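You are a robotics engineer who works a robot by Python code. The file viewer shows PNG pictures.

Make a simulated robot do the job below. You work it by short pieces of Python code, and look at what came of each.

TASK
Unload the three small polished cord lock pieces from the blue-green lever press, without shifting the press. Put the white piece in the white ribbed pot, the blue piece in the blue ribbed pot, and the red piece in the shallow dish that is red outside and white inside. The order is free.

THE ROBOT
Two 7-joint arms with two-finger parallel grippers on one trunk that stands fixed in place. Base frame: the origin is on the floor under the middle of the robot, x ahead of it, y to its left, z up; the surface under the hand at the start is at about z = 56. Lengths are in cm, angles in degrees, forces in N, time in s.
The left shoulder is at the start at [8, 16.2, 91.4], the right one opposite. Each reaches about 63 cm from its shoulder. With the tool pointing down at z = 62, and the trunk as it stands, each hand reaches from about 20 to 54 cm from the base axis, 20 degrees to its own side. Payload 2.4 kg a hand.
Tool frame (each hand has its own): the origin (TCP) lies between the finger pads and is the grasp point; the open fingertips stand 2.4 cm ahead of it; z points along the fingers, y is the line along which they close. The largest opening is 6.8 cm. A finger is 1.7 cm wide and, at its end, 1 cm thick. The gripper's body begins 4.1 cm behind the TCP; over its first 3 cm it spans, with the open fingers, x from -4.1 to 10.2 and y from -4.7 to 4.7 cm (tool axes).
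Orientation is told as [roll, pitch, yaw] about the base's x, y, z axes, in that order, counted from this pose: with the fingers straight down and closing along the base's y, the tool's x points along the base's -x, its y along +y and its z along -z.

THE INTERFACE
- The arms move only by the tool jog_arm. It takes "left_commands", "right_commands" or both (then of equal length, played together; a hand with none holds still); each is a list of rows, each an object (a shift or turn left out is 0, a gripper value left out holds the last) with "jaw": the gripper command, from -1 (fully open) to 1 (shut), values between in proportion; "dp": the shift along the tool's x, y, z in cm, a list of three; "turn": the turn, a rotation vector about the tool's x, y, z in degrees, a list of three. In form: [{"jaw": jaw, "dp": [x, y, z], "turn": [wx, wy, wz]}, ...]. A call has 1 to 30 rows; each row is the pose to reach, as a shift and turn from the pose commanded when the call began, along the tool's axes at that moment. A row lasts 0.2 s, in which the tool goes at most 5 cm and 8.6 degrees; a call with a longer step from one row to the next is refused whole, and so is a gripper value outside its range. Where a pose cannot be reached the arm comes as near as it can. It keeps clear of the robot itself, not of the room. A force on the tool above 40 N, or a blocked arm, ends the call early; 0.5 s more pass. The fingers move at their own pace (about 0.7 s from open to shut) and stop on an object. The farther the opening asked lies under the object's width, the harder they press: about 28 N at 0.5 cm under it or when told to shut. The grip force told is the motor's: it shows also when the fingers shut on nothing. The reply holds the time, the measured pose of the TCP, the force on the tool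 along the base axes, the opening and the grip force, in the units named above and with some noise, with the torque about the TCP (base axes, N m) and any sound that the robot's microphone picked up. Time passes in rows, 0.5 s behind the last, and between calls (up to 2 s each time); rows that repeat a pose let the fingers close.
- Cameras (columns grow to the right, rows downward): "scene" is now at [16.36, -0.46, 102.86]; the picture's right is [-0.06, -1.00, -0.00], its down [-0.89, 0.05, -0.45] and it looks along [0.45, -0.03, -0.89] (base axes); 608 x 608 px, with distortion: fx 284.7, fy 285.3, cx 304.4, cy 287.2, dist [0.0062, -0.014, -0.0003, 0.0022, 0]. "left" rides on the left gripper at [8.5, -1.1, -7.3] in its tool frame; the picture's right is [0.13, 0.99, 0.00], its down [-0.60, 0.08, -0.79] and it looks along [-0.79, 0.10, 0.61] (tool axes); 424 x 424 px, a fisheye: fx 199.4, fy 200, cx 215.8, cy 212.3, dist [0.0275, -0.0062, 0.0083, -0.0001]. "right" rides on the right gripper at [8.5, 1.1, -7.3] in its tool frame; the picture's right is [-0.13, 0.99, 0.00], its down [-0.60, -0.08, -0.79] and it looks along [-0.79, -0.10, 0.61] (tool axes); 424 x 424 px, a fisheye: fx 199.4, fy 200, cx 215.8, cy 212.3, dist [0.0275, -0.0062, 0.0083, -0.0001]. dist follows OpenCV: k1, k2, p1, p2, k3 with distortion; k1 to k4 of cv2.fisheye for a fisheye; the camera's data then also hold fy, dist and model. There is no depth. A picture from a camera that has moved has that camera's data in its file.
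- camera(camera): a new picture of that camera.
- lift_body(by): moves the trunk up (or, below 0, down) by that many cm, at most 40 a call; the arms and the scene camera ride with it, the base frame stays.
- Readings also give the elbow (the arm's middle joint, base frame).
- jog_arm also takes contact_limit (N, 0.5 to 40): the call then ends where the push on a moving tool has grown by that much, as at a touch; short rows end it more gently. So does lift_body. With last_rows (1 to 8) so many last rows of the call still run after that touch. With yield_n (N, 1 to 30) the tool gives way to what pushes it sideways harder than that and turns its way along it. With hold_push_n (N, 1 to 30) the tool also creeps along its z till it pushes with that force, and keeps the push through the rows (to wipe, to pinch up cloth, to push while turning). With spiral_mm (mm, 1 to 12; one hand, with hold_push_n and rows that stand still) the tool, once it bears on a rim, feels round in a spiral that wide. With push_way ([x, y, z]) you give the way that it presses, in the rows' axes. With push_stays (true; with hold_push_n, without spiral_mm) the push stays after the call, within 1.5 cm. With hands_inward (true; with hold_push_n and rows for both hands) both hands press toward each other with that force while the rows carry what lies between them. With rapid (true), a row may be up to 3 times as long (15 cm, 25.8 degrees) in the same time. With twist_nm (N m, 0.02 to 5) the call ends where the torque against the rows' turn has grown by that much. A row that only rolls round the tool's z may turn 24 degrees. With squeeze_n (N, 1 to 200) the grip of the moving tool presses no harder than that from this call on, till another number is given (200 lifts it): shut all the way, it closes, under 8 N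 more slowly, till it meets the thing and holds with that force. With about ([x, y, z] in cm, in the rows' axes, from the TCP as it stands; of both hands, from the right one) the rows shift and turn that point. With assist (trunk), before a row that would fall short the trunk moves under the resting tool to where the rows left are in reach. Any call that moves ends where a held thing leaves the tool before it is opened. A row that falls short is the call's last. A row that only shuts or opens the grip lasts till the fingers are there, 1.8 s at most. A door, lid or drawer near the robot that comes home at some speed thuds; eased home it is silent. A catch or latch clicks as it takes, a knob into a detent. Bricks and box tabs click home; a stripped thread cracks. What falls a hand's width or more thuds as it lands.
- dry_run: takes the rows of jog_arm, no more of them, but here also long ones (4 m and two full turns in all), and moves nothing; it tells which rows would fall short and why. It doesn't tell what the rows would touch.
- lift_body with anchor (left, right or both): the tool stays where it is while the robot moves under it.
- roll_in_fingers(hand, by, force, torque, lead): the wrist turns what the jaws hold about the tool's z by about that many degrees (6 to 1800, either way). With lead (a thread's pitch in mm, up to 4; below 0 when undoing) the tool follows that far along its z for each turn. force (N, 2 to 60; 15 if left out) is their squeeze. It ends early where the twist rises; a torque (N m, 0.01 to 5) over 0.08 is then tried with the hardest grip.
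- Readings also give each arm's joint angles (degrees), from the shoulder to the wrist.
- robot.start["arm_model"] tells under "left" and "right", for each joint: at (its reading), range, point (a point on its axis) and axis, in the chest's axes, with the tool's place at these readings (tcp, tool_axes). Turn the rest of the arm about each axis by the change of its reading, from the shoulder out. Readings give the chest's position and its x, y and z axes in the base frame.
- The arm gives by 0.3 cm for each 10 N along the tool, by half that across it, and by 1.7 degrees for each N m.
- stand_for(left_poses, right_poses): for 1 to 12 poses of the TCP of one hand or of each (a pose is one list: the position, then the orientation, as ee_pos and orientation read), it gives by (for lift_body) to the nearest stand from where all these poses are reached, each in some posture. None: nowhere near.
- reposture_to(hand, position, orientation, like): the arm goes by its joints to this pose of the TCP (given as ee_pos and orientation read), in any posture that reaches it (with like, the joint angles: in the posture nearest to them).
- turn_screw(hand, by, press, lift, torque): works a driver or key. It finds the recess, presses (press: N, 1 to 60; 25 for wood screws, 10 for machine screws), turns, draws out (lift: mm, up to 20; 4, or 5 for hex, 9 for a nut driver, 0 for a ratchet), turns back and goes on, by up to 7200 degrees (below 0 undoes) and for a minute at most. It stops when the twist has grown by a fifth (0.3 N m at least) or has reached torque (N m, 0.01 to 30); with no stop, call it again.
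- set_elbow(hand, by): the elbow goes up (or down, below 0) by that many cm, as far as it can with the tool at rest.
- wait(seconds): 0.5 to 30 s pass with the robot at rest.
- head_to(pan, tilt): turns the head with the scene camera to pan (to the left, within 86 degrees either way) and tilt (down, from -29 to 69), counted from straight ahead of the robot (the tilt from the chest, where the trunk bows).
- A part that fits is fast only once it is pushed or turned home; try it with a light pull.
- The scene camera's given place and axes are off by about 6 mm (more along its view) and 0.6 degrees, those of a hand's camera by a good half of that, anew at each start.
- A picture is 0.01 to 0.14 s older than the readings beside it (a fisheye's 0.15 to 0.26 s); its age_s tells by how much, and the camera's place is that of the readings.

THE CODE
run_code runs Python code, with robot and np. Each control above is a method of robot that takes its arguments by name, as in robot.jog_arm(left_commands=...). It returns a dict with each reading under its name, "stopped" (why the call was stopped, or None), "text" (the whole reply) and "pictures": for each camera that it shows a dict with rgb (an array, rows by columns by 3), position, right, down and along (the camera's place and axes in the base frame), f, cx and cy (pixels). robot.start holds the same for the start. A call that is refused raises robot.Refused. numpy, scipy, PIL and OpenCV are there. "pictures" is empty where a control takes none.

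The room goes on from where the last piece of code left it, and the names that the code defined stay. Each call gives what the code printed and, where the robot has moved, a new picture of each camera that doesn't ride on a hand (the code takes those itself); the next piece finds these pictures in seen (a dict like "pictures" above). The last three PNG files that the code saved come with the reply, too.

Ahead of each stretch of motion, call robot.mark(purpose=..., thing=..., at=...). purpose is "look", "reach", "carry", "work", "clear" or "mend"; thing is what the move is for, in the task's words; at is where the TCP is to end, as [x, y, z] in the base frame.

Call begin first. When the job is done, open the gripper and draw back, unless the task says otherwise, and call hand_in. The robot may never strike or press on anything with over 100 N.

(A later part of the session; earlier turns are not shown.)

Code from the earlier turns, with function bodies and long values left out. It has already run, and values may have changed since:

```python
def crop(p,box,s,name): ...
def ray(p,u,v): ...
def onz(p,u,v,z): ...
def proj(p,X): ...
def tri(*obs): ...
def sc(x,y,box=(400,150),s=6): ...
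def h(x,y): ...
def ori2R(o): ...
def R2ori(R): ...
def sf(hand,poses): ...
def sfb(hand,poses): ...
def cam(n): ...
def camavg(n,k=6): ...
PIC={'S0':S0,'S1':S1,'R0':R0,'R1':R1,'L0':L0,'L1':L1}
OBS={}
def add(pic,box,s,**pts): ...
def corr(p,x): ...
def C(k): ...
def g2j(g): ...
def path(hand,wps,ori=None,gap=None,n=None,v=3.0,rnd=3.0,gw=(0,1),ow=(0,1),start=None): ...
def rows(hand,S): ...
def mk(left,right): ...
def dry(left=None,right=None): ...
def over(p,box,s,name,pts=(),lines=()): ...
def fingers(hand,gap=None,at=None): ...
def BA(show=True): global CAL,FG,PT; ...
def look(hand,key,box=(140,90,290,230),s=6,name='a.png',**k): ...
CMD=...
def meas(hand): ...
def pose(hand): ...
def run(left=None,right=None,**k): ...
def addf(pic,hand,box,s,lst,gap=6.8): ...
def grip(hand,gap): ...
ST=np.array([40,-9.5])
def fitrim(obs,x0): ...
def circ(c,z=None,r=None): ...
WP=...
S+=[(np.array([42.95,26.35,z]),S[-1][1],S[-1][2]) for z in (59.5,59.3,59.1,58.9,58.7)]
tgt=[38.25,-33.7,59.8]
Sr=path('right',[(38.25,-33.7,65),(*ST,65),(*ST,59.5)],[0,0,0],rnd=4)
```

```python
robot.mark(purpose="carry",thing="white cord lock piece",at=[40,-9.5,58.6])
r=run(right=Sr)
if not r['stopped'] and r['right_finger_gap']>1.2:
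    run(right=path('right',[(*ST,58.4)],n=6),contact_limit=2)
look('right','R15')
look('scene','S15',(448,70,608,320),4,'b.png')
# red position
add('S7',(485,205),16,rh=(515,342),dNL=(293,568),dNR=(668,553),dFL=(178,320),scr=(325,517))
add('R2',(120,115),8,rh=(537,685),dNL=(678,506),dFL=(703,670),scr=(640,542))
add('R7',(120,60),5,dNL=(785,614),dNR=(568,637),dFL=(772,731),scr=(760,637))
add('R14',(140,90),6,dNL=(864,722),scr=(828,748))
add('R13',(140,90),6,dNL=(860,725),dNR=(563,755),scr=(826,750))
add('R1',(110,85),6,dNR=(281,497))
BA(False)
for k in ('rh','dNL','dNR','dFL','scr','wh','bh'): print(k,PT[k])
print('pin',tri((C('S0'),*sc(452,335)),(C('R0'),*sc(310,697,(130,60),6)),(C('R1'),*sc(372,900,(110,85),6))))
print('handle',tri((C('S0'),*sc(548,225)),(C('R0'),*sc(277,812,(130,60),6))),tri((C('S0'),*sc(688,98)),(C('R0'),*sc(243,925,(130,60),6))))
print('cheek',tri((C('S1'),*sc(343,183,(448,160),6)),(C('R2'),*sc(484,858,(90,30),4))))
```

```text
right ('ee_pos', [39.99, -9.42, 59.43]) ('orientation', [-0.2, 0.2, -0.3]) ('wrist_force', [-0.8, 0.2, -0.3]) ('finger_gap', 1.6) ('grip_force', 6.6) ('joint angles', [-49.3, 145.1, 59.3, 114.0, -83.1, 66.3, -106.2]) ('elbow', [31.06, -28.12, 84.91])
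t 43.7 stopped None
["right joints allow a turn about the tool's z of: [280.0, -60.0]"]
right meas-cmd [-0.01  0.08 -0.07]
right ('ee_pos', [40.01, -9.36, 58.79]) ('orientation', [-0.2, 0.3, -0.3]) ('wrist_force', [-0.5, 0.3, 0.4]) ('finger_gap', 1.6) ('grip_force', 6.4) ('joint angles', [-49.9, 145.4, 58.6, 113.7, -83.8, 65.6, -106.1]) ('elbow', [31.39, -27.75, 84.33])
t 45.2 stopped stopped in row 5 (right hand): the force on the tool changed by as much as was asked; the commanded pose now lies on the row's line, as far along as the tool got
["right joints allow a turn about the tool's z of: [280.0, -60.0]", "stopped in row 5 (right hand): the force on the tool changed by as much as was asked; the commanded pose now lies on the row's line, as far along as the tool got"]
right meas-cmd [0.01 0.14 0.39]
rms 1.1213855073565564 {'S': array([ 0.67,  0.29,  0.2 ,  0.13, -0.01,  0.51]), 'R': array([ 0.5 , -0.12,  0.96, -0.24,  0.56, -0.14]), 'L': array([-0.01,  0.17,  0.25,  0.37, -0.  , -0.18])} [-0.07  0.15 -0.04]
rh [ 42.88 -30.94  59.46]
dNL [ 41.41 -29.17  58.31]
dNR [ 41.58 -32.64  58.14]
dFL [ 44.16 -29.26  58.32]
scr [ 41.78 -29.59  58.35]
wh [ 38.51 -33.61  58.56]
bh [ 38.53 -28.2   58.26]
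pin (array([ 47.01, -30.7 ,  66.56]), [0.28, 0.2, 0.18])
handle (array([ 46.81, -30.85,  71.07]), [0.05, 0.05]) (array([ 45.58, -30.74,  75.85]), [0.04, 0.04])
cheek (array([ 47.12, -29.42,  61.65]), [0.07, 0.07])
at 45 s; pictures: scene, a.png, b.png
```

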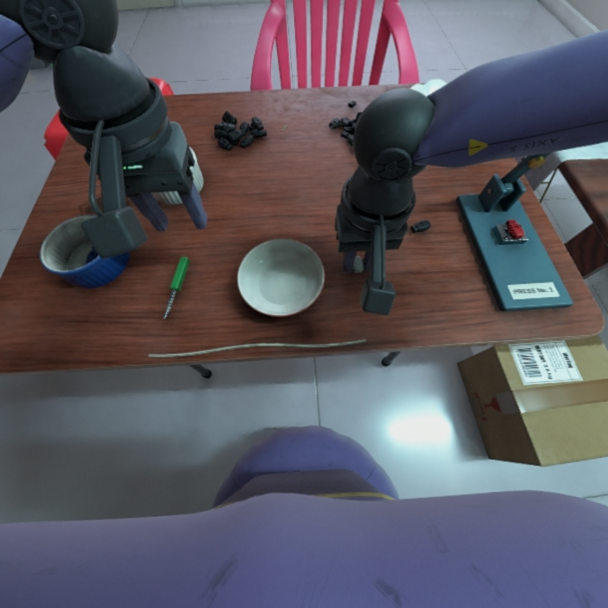

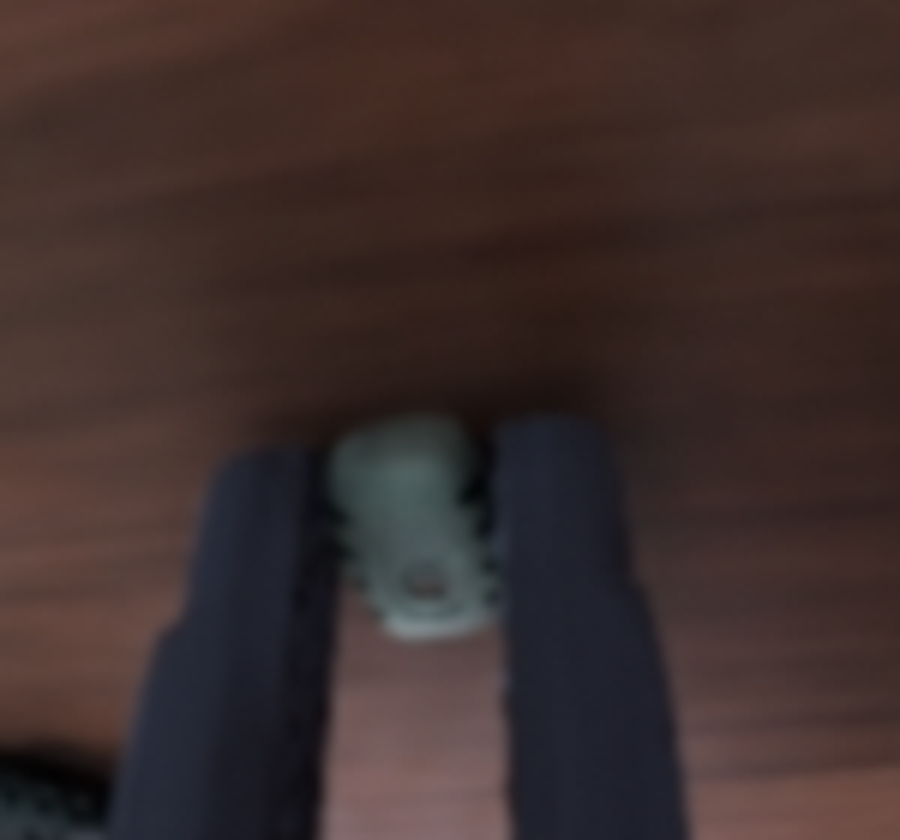

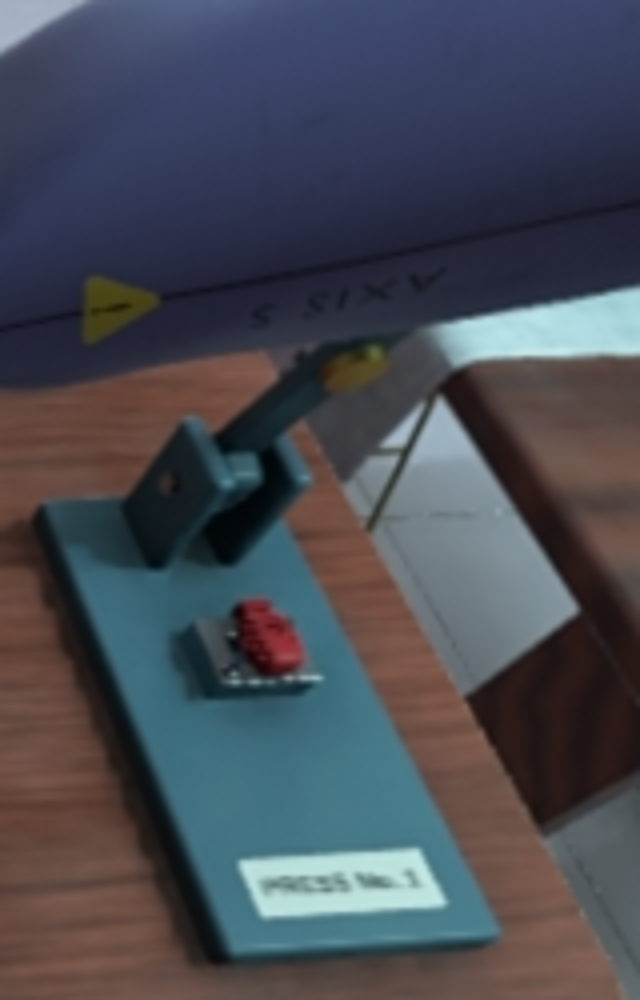

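```python
CMD['right']=(np.array([40,-9.5,58.76]),ori2R([0,0,0]))
T=22; ax=np.array([np.sin(np.radians(T)),0,-np.cos(np.radians(T))])
tip=np.array([42.5,-30.9,58.7]); G=tip-2.4*ax
S=path('right',[(40,-9.5,62),(38.8,-9.5,66.5),G-6*ax,G-3*ax],[0,-T,0],rnd=3.5,ow=(.1,.65),start=(*pose('right'),g2j(3.2)))
print(len(S),np.array([np.r_[s[0],R2ori(s[1])] for s in S]))
d=robot.dry_run(**mk(None,S+[(G,S[-1][1],S[-1][2])]))['text'];print(d)
if 'every row' in d:
    robot.mark(purpose="clear",thing="white cord lock piece",at=[40,-9.5,58.8])
    run(right=grip('right',3.2))
    robot.mark(purpose="reach",thing="red cord lock piece",at=(G-3*ax).tolist())
    run(right=S)
    look('right','R16',(130,90,290,270),5)
    look('scene','S16',(448,70,608,320),4,'b.png')
```

```text
14 [[ 40.    -9.5   59.17   0.     0.     0.  ]
 [ 40.    -9.5   60.42   0.     0.     0.  ]
 [ 39.8   -9.5   62.47   0.    -0.9    0.  ]
 [ 39.16  -9.69  65.16   0.    -4.57   0.  ]
 [ 38.88 -12.11  66.45   0.    -8.38   0.  ]
 [ 38.94 -15.    66.5    0.   -12.19   0.  ]
 [ 39.02 -17.9   66.5    0.   -16.     0.  ]
 [ 39.09 -20.79  66.49   0.   -19.81   0.  ]
 [ 39.17 -23.69  66.49   0.   -22.     0.  ]
 [ 39.24 -26.58  66.49   0.   -22.     0.  ]
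 [ 39.38 -29.36  66.33   0.   -22.     0.  ]
 [ 39.86 -30.88  65.24   0.   -22.     0.  ]
 [ 40.32 -30.9   64.09   0.   -22.     0.  ]
 [ 40.48 -30.9   63.71   0.   -22.     0.  ]]
every row is in reach
right ('ee_pos', [40.04, -9.42, 58.84]) ('orientation', [-0.2, 0.3, -0.3]) ('wrist_force', [-1.5, 0.2, 0.6]) ('finger_gap', 3.22) ('grip_force', 0.0) ('joint angles', [-49.9, 145.3, 58.6, 113.7, -83.8, 65.5, -106.3]) ('elbow', [31.39, -27.75, 84.33])
t 45.9 stopped None
["right joints allow a turn about the tool's z of: [280.0, -60.0]"]
right meas-cmd [0.04 0.08 0.08]
right ('ee_pos', [40.53, -30.84, 63.74]) ('orientation', [-0.3, -21.6, -0.2]) ('wrist_force', [0.5, 0.1, 0.2]) ('finger_gap', 3.22) ('grip_force', 0.1) ('joint angles', [-26.2, 90.4, 48.1, 121.6, -102.1, 71.7, -145.9]) ('elbow', [13.93, -40.17, 79.43])
t 48.9 stopped None
["right joints allow a turn about the tool's z of: [310.0, -20.0]"]
right meas-cmd [0.05 0.06 0.03]
at 49 s; pictures: scene, a.png, b.png
```

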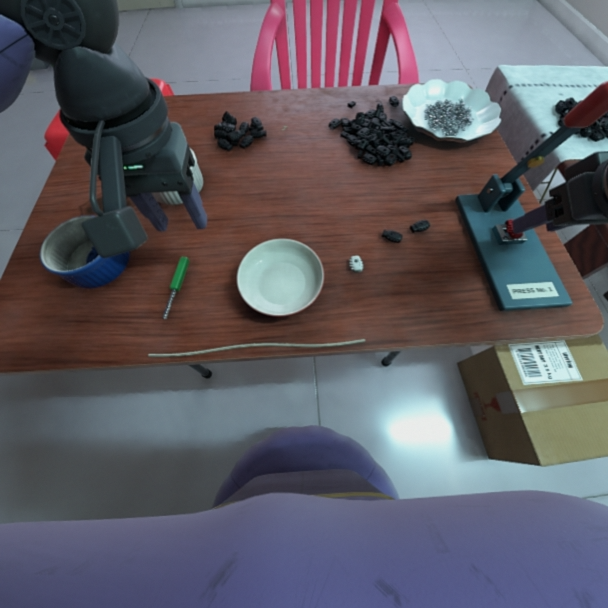

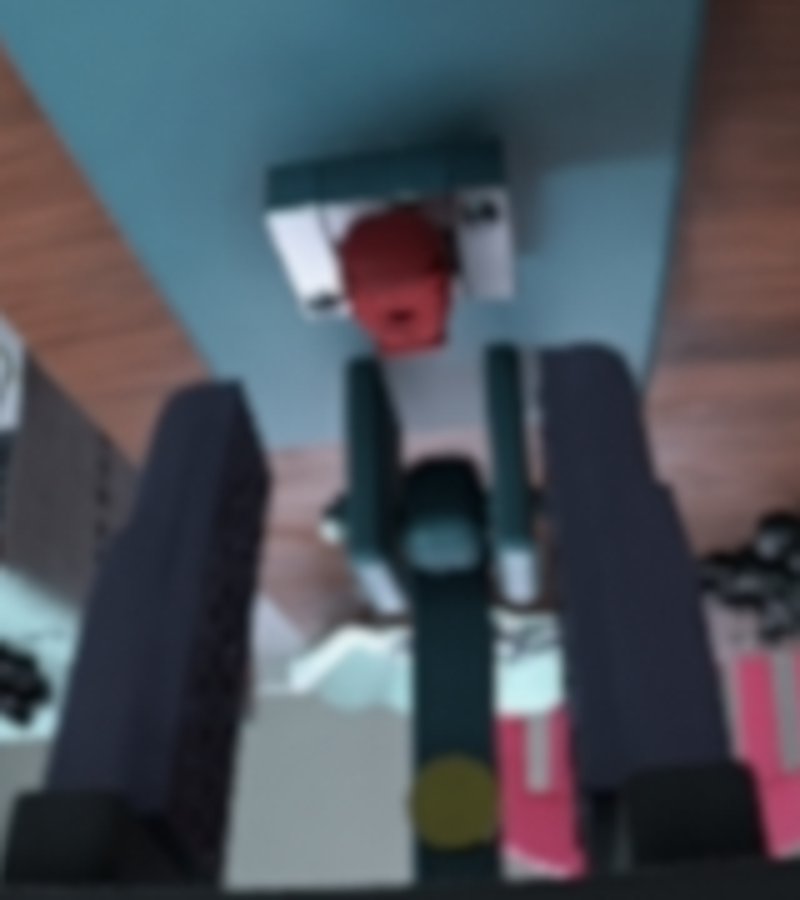

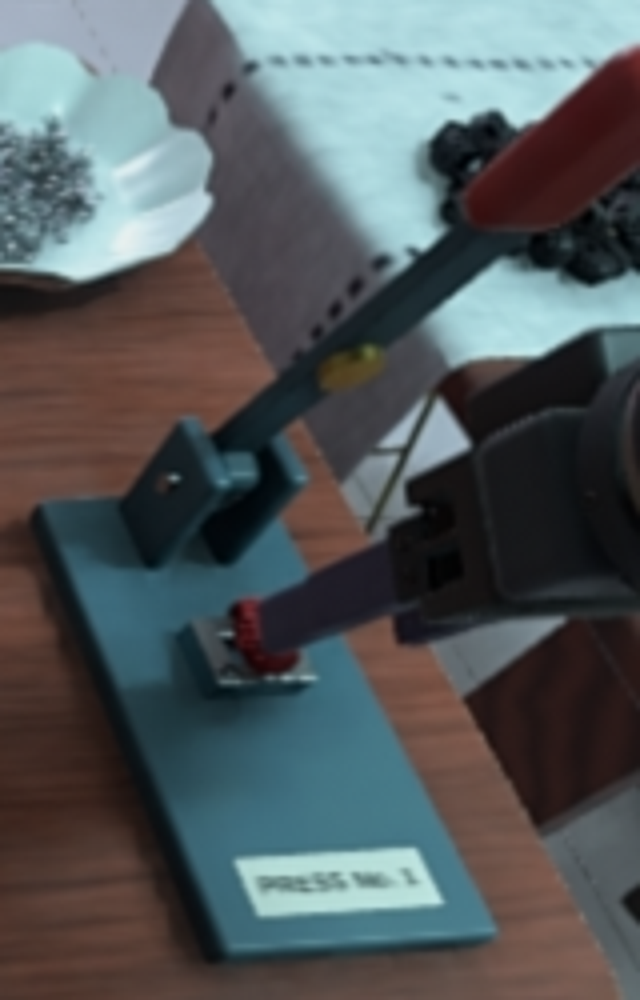

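```python
add('R16',(130,90),5,rh=(401,316),dNL=(508,187),dNR=(265,212),dFL=(513,297),scr=(480,211),pin=(454,802))
add('S16',(448,70),4,pin=(370,361))
BA(False)
for k in ('rh','dNL','dNR','dFL','scr','pin'): print(k,PT[k])
P=C('R16')
for n,(x,y) in dict(L=(341,258),R=(448,250),N=(392,207),F=(412,355)).items():
    print(n,onz(P,*sc(x,y,(130,90),5),58.9))
for k in ('dNL','dNR','dFL'): print(k,onz(P,*OBS[k]['R16'],58.3))
print(onz(P,*OBS['rh']['R16'],59.35))
over(P,(170,105,250,175),12,'a.png',lines=fingers('right',3.5,(G,ori2R([0,-T,0]))))
crop(PIC['S16'],(335,245,380,285),16,'b.png')
```

```text
rms 1.293232332278034 {'S': array([ 0.7 ,  0.24,  0.26,  0.07, -0.04,  0.51]), 'R': array([ 0.5 , -0.12,  1.  , -0.23,  0.54, -0.09]), 'L': array([-0.01,  0.16,  0.3 ,  0.38, -0.01, -0.19])} [-0.07  0.14 -0.04]
rh [ 42.92 -30.94  59.36]
dNL [ 41.49 -29.2   58.26]
dNR [ 41.61 -32.62  58.12]
dFL [ 44.22 -29.28  58.27]
scr [ 41.88 -29.62  58.3 ]
pin [ 48.04 -31.01  65.7 ]
L [ 41.87 -31.57  58.9 ]
R [ 41.96 -30.12  58.9 ]
N [ 40.9  -30.73  58.9 ]
F [ 44.66 -30.97  58.9 ]
dNL [ 41.46 -29.24  58.3 ]
dNR [ 41.39 -32.53  58.3 ]
dFL [ 44.17 -29.29  58.3 ]
[ 42.79 -30.9   59.35]
at 49 s; pictures: a.png, b.png
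```

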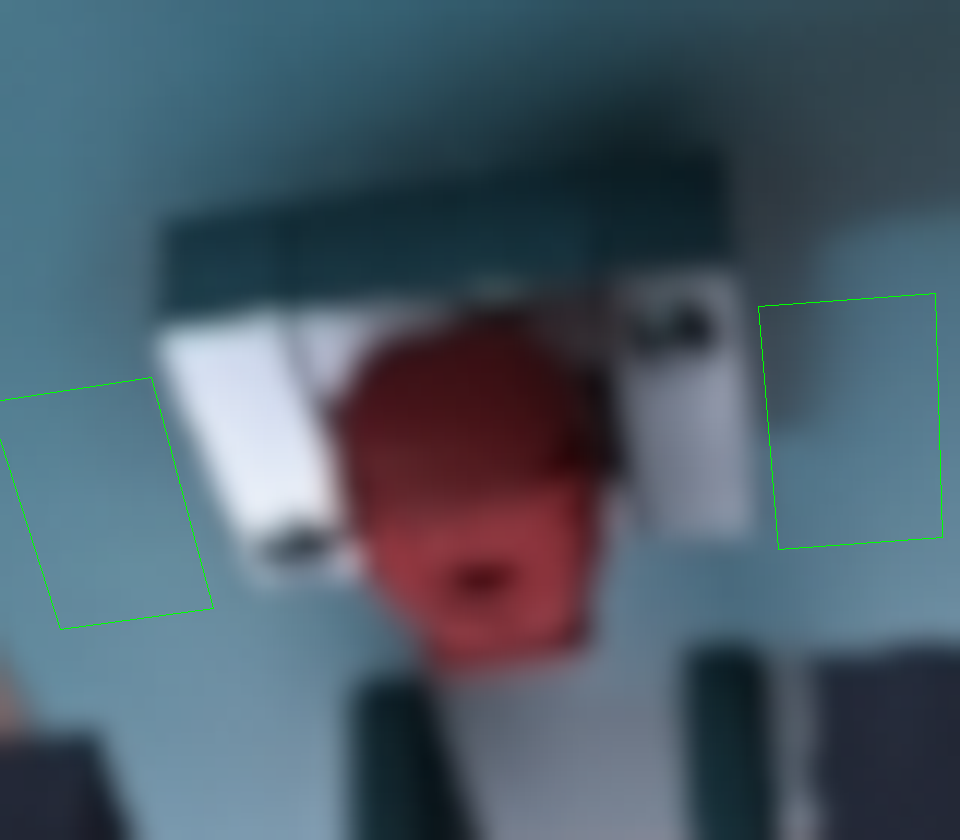

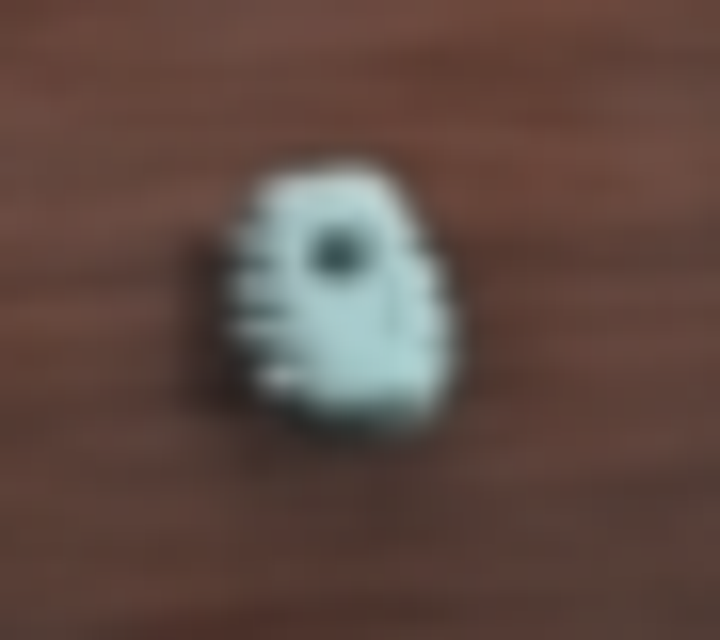

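```python
tip=np.array([42.75,-30.93,58.72]); G=tip-2.4*ax
robot.mark(purpose="reach",thing="red cord lock piece",at=G.tolist())
r=run(right=path('right',[G],[0,-T,-2],2.6,n=8),contact_limit=2)
look('right','R17',(160,125,260,235),8)
look('scene','S17',(478,185,568,265),10,'b.png')
```

```text
right ('ee_pos', [41.89, -31.03, 60.9]) ('orientation', [-0.1, -21.6, -2.2]) ('wrist_force', [0.4, 0.0, 0.9]) ('finger_gap', 2.61) ('grip_force', 0.1) ('joint angles', [-30.7, 95.3, 43.7, 117.7, -104.8, 63.0, -141.7]) ('elbow', [15.26, -39.89, 80.17])
t 50.9 stopped None
["right joints allow a turn about the tool's z of: [310.0, -30.0]"]
right meas-cmd [ 0.04 -0.1  -0.05]
at 51 s; pictures: scene, a.png, b.png
```

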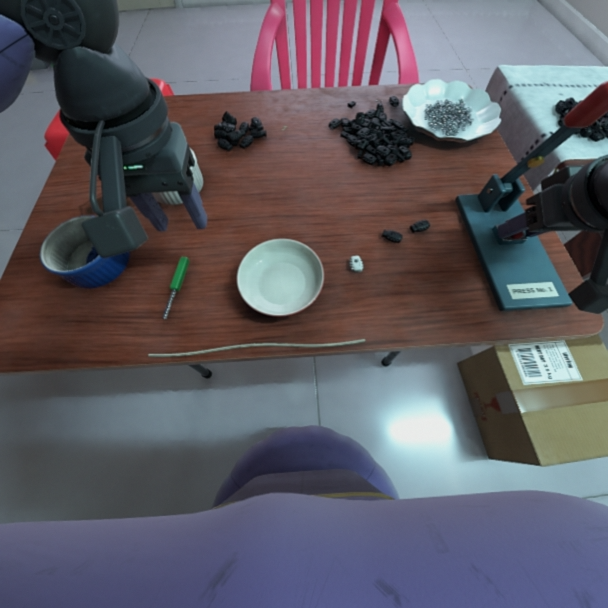

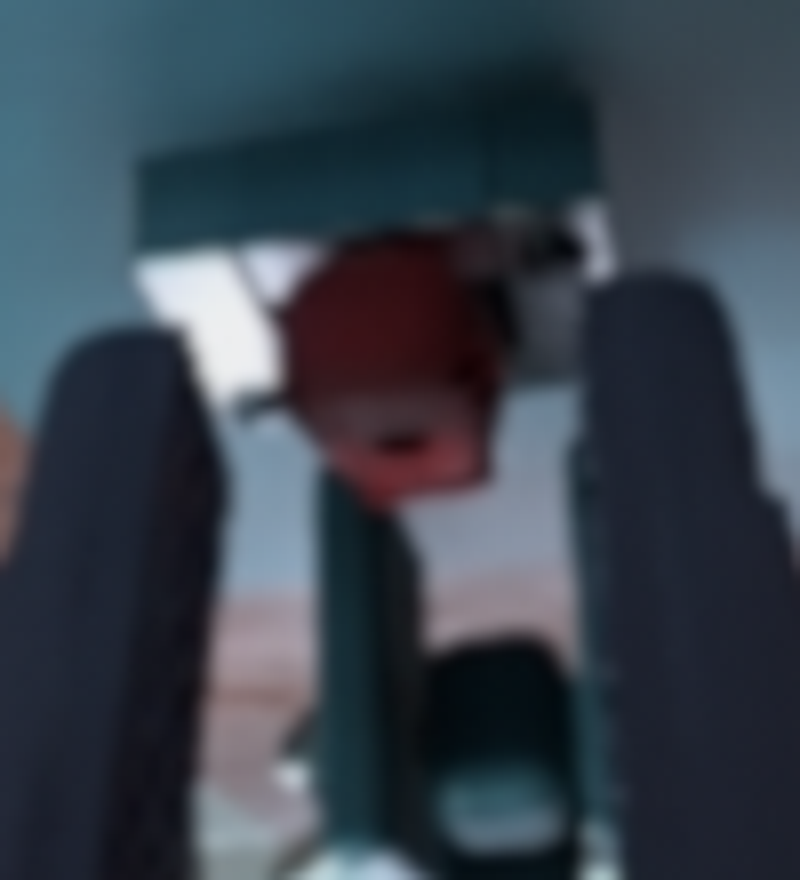

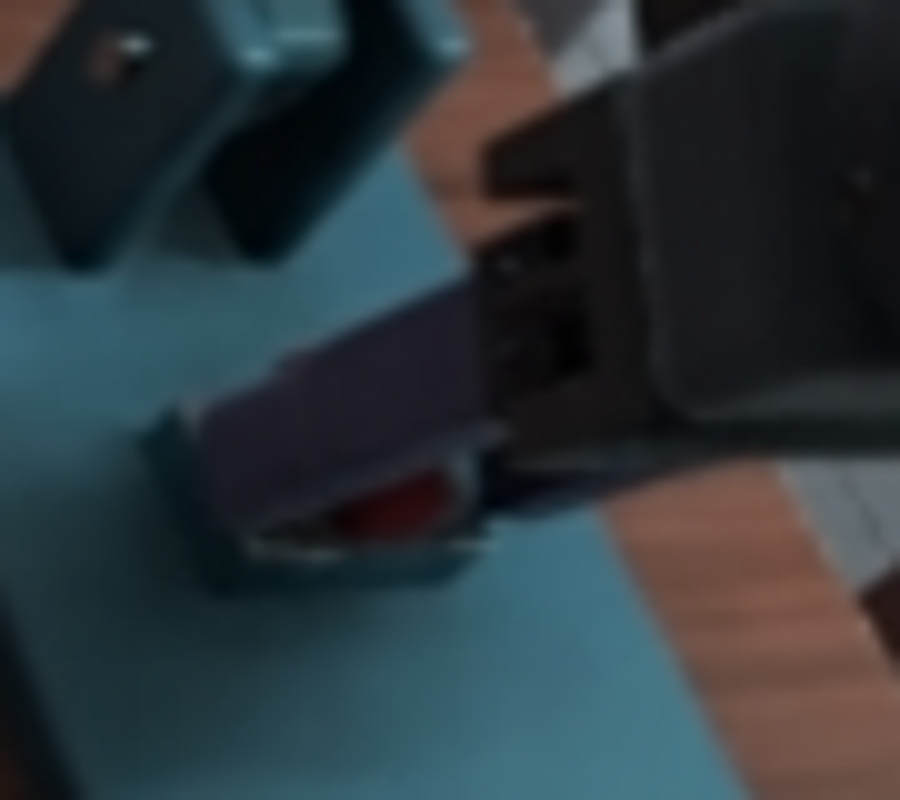

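```python
add('R17',(160,125),8,rh=(399,443),dNR=(134,258),dNL=(606,198))
print(tri(*[(C(k),*OBS['rh'][k]) for k in ('R2','R16','R17')]),onz(C('R17'),*OBS['rh']['R17'],59.35),onz(C('R17'),*OBS['dNL']['R17'],58.27))
run(right=grip('right',0),squeeze_n=7)
look('right','R18',(160,125,260,235),8)
```

```text
(array([ 43.1 , -30.94,  59.2 ]), [0.08, 0.05, 0.06]) [ 42.79 -30.84  59.35] [ 41.51 -29.13  58.27]
right ('ee_pos', [41.78, -30.88, 61.0]) ('orientation', [-0.4, -22.0, -2.1]) ('wrist_force', [0.2, -0.9, 2.5]) ('finger_gap', 1.61) ('grip_force', 4.5) ('joint angles', [-30.6, 95.2, 43.6, 118.2, -105.6, 63.0, -141.2]) ('elbow', [15.26, -39.89, 80.17])
t 52.0 stopped None
["right joints allow a turn about the tool's z of: [310.0, -30.0]"]
right meas-cmd [-0.07  0.05  0.05]
at 52 s; pictures: scene, a.png
```

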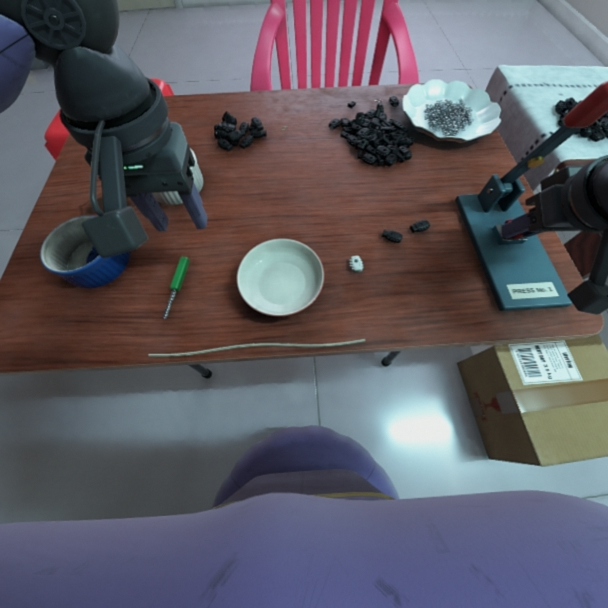

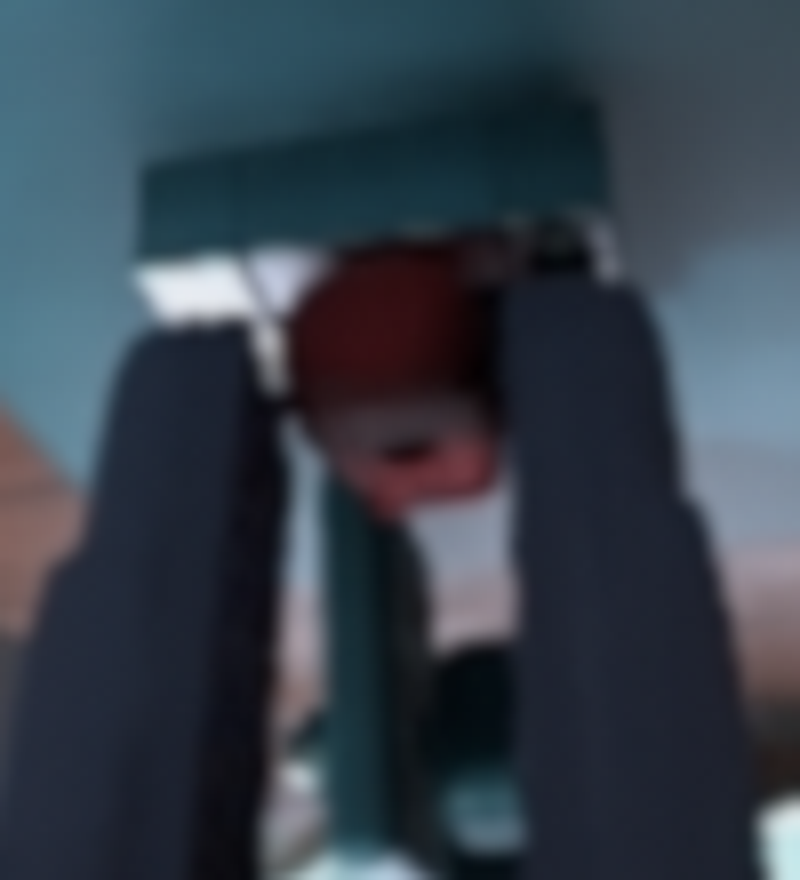

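```python
robot.mark(purpose="carry",thing="red cord lock piece",at=(G+[-1.2,0,3.5]).tolist())
r=run(right=path('right',[G+[0,0,1.0],G+[-1.2,0,3.5]],n=7),contact_limit=5)
look('right','R19',(130,90,290,270),5)
look('scene','S19',(448,70,608,320),4,'b.png')
print(onz(C('S16'),*sc(338,255,(335,245),16),57.0),onz(C('S7'),*OBS['bh2']['S7'],57.0))
```

```text
right ('ee_pos', [40.5, -31.03, 64.43]) ('orientation', [-0.3, -21.8, -2.2]) ('wrist_force', [0.3, 0.5, 0.5]) ('finger_gap', 1.61) ('grip_force', 4.6) ('joint angles', [-24.2, 90.8, 47.4, 121.7, -101.9, 73.0, -143.7]) ('elbow', [13.55, -40.24, 79.71])
t 54.2 stopped None
["right joints allow a turn about the tool's z of: [310.0, -20.0]"]
right meas-cmd [-0.15 -0.1  -0.02]
[40.53 -9.32 57.  ] [40.77 -9.36 57.  ]
at 54 s; pictures: scene, a.png, b.png
```

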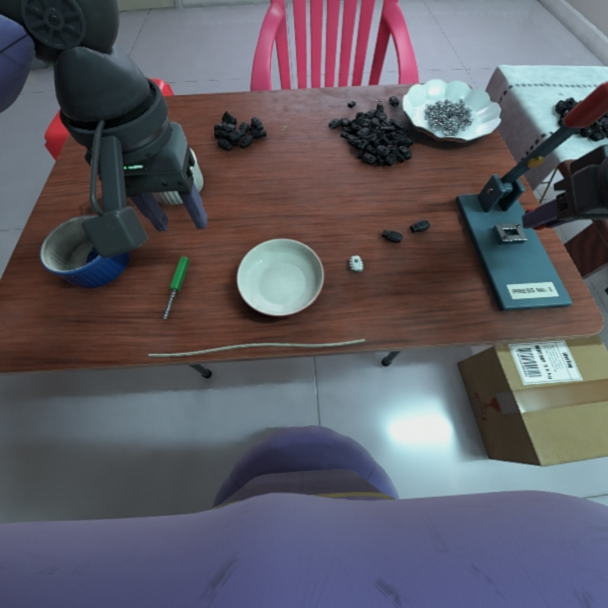

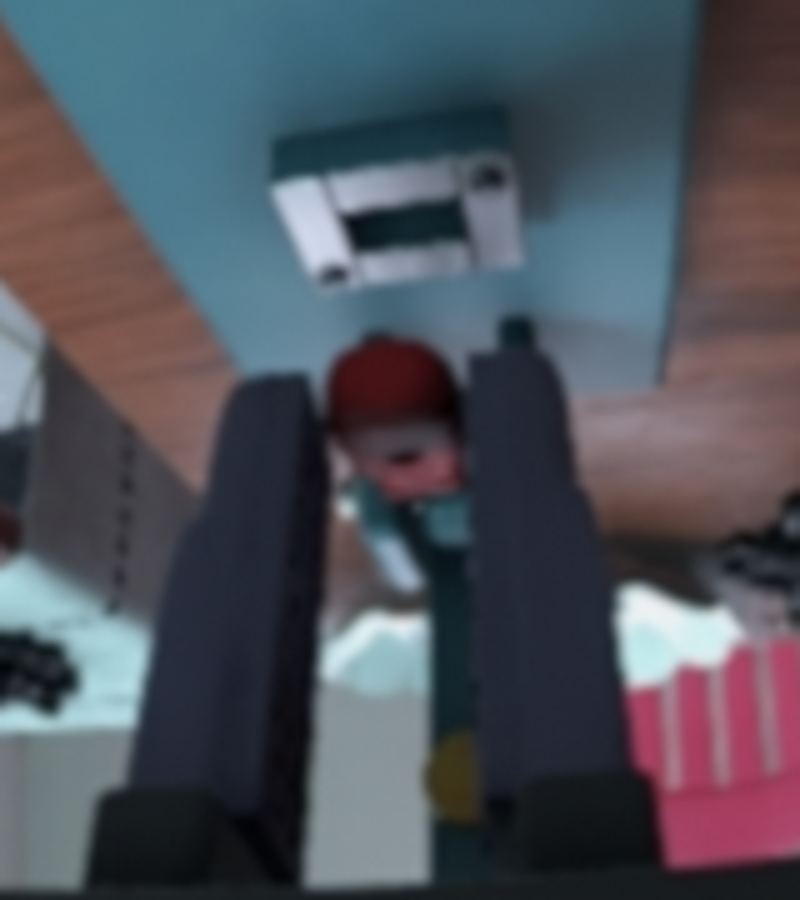

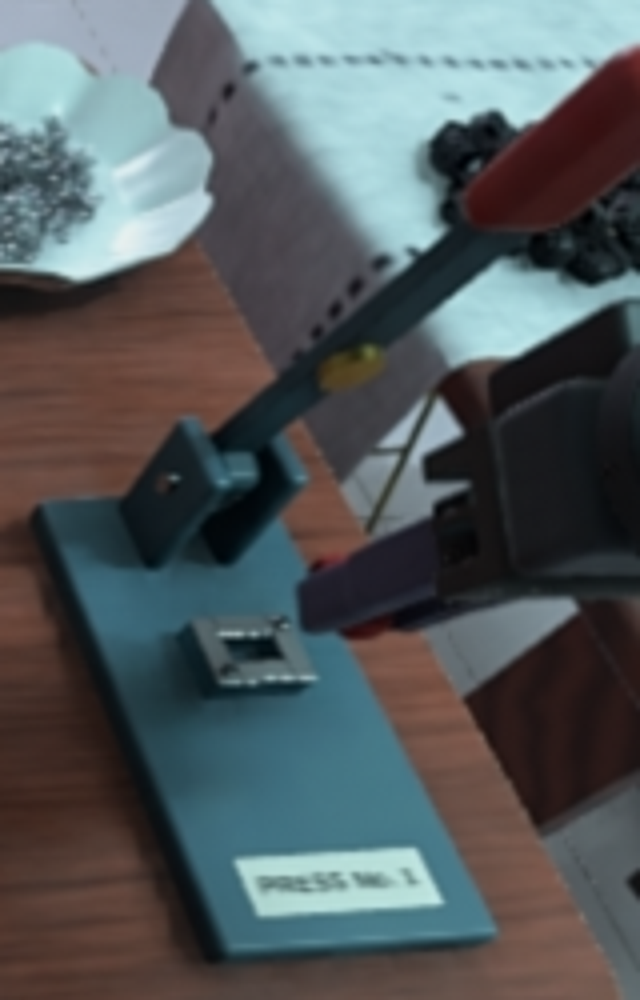

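```python
for x in (57,58.5):
    dry(left=path('left',[(x,17.4,67),(x,17.4,59)],[0,0,0],rnd=4))
tgt=[40.0,-9.45,58.55]
robot.mark(purpose="reach",thing="white cord lock piece",at=tgt)
run(left=path('left',[(40,-9.45,66.5),(40,-9.45,60.8)],[0,0,1],rnd=4))
look('left','L20',(120,60,300,240),5)
P=C('L20');over(P,(120,60,300,240),5,'a.png',lines=fingers('left',3.5,meas('left'))+fingers('left',3.5,(np.array(tgt),ori2R([0,0,1]))))
```

```text
every row is in reach
left hand would fall short: row 8, 9, 10, 11, 12 (row 8: joint 7 at its end (1 is at the shoulder); short by 0.6 cm and 0.0 degrees; no clear posture reaches the last pose from here; it does with the tool turned by [21.0, -21.0, 0.0] degrees about the base axes; with assist the robot looks for a place from which the rows are in reach)
left ('ee_pos', [40.03, -9.37, 60.84]) ('orientation', [0.3, 0.0, 0.9]) ('wrist_force', [-0.1, -0.3, 1.0]) ('finger_gap', 3.22) ('grip_force', 0.0) ('joint angles', [105.6, -2.6, -86.8, 82.0, -97.0, 92.7, -94.7]) ('elbow', [34.71, 12.54, 77.11])
t 57.6 stopped None
["left joints allow a turn about the tool's z of: [70.0, -270.0]"]
left meas-cmd [0.03 0.08 0.04]
at 58 s; pictures: scene, a.png
```

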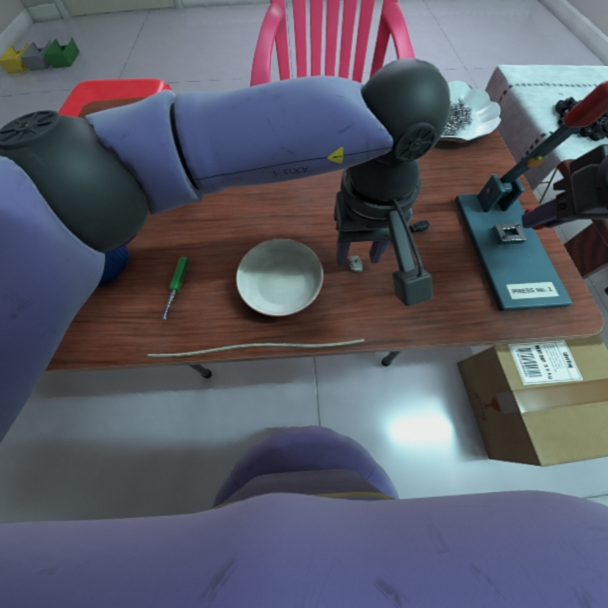

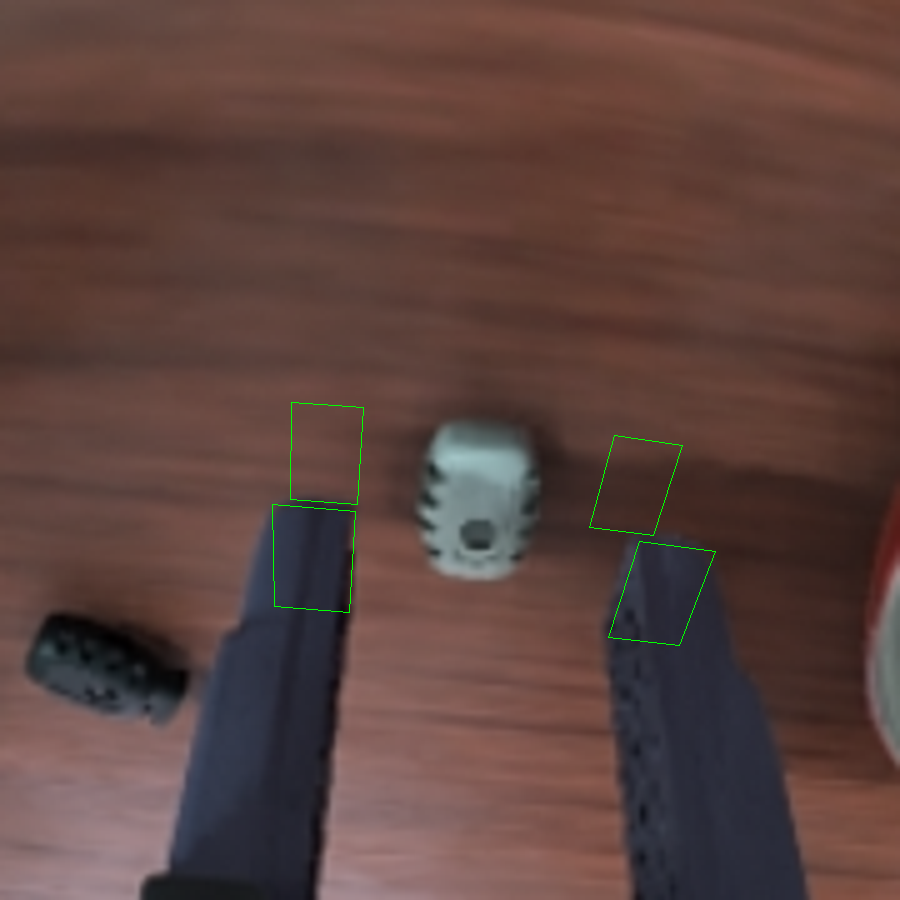

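```python
tgt=[40.2,-9.43,58.53]
robot.mark(purpose="reach",thing="white cord lock piece",at=tgt)
r=run(left=path('left',[tgt],[0,0,0],n=6),contact_limit=2.5)
run(left=grip('left',0),squeeze_n=7)
look('left','L21')
p=pose('left')[0]
Sl=path('left',[(p[0],p[1],67.5),(55.9,17.3,67.5),(55.9,17.3,65)],[0,-10,0],rnd=4.5,ow=(.2,.85))
dry(left=Sl+[(np.array([56.2,17.3,z]),Sl[-1][1],1.) for z in (62,59)])
```

```text
left ('ee_pos', [40.1, -9.31, 58.45]) ('orientation', [-0.1, 0.1, 0.0]) ('wrist_force', [-0.1, 1.1, -1.0]) ('finger_gap', 3.22) ('grip_force', 0.1) ('joint angles', [103.0, -2.4, -88.9, 80.9, -99.1, 89.8, -96.8]) ('elbow', [34.54, 12.85, 75.8])
t 59.1 stopped None
["left joints allow a turn about the tool's z of: [70.0, -270.0]"]
left meas-cmd [-0.1   0.12 -0.08]
left ('ee_pos', [40.05, -9.32, 58.44]) ('orientation', [0.2, -0.1, -0.1]) ('wrist_force', [0.7, -0.2, 0.1]) ('finger_gap', 1.62) ('grip_force', 5.2) ('joint angles', [103.0, -2.6, -89.0, 80.8, -99.1, 90.0, -96.7]) ('elbow', [34.43, 12.63, 76.04])
t 60.7 stopped None
["left joints allow a turn about the tool's z of: [70.0, -270.0]"]
left meas-cmd [-0.15  0.11 -0.09]
every row is in reach
at 61 s; pictures: scene, a.png
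```

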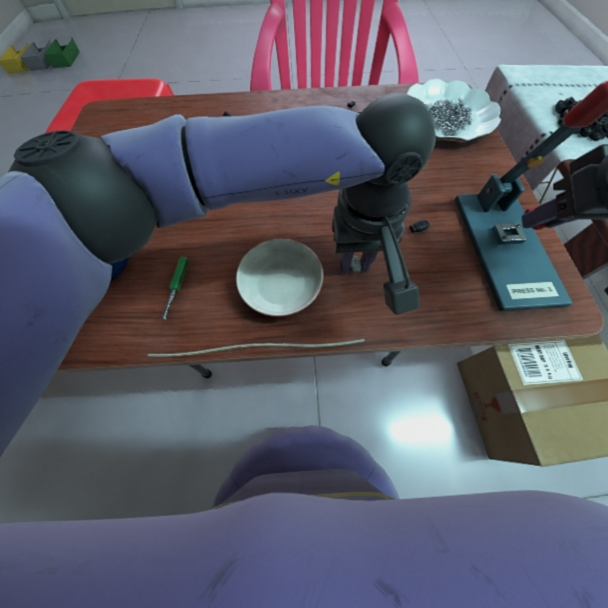

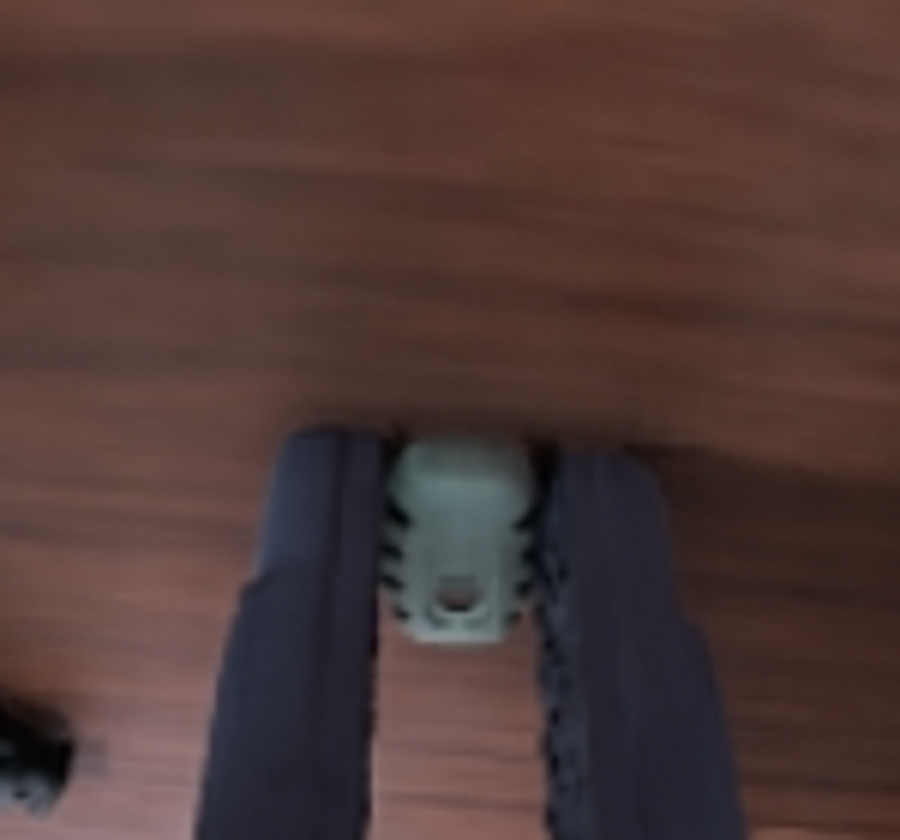

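```python
robot.mark(purpose="carry",thing="white cord lock piece",at=[56.2,17.3,59.3])
r=run(left=Sl)
look('left','L22',(60,20,360,300),3,lines=[circ(WP)])
look('scene','S22',(0,70,260,300),4,'b.png',lines=[circ(WP)]+fingers('left',1.9,meas('left')))
```

```text
left ('ee_pos', [55.79, 17.38, 65.06]) ('orientation', [0.2, -10.2, -0.2]) ('wrist_force', [0.3, -0.4, -0.4]) ('finger_gap', 1.62) ('grip_force', 6.0) ('joint angles', [110.3, 32.9, -81.2, 65.9, -100.1, 88.1, -147.8]) ('elbow', [32.51, 26.88, 79.12])
t 65.2 stopped None
["left joints allow a turn about the tool's z of: [20.0, -320.0]"]
left meas-cmd [-0.11  0.08  0.06]
at 65 s; pictures: scene, a.png, b.png
```

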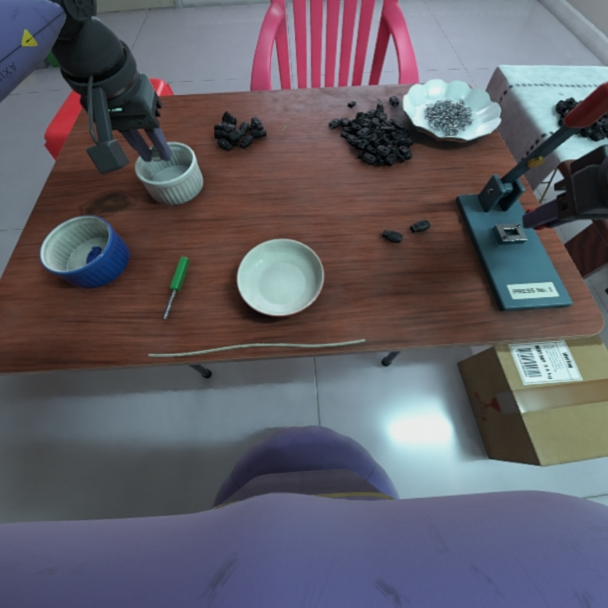

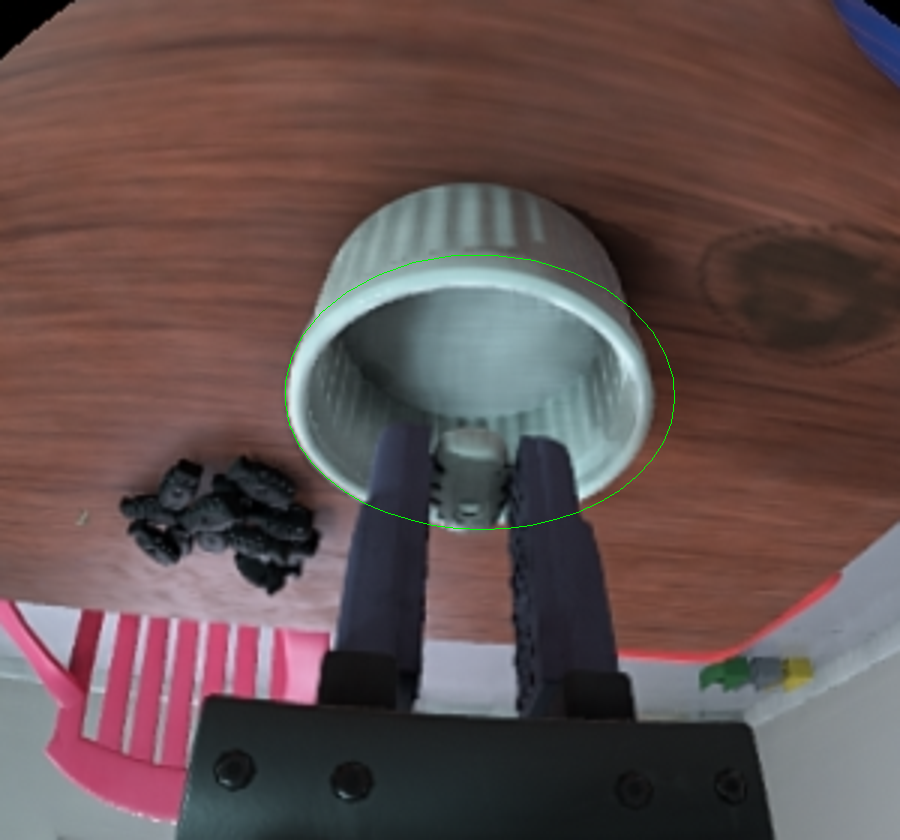

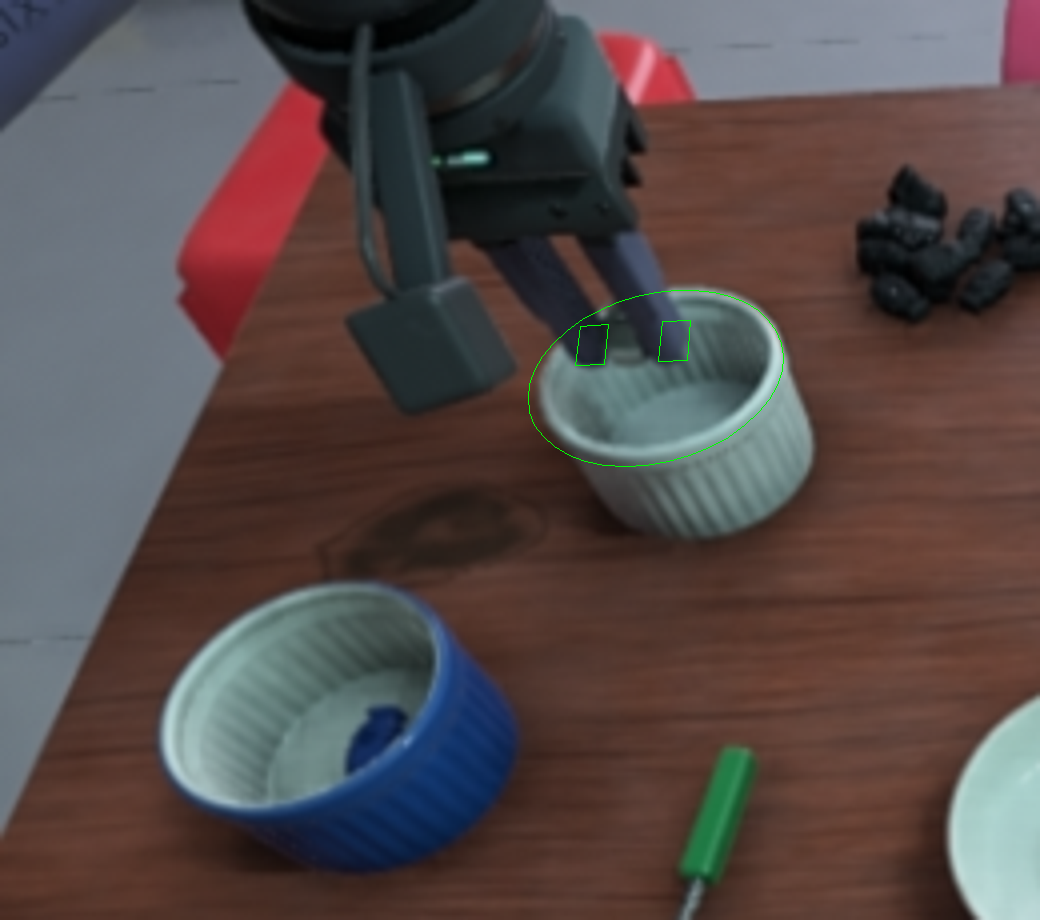

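```python
robot.mark(purpose="carry",thing="white cord lock piece",at=[56.7,17.2,59.3])
S=path('left',[(56.7,17.2,59.7)],n=7)
S+=[(np.array([56.7,17.2,z]),S[-1][1],S[-1][2]) for z in (59.5,59.3,59.1,58.9)]
d=robot.dry_run(**mk(S,None))['text'];print(d)
if 'every row' in d:
    r=run(left=S,contact_limit=2)
look('left','L23',(60,20,360,300),3)
```

```text
every row is in reach
left ('ee_pos', [56.59, 17.34, 59.43]) ('orientation', [0.2, -10.1, -0.2]) ('wrist_force', [0.0, 0.1, 0.9]) ('finger_gap', 1.62) ('grip_force', 4.9) ('joint angles', [103.9, 30.3, -83.0, 60.7, -102.7, 80.4, -149.7]) ('elbow', [32.7, 26.17, 76.95])
t 68.8 stopped stopped in row 11 (left hand): the force on the tool changed by as much as was asked; the commanded pose now lies on the row's line, as far along as the tool got
["left joints allow a turn about the tool's z of: [20.0, -330.0]", "stopped in row 11 (left hand): the force on the tool changed by as much as was asked; the commanded pose now lies on the row's line, as far along as the tool got"]
left meas-cmd [-0.11  0.14  0.53]
at 69 s; pictures: scene, a.png
```

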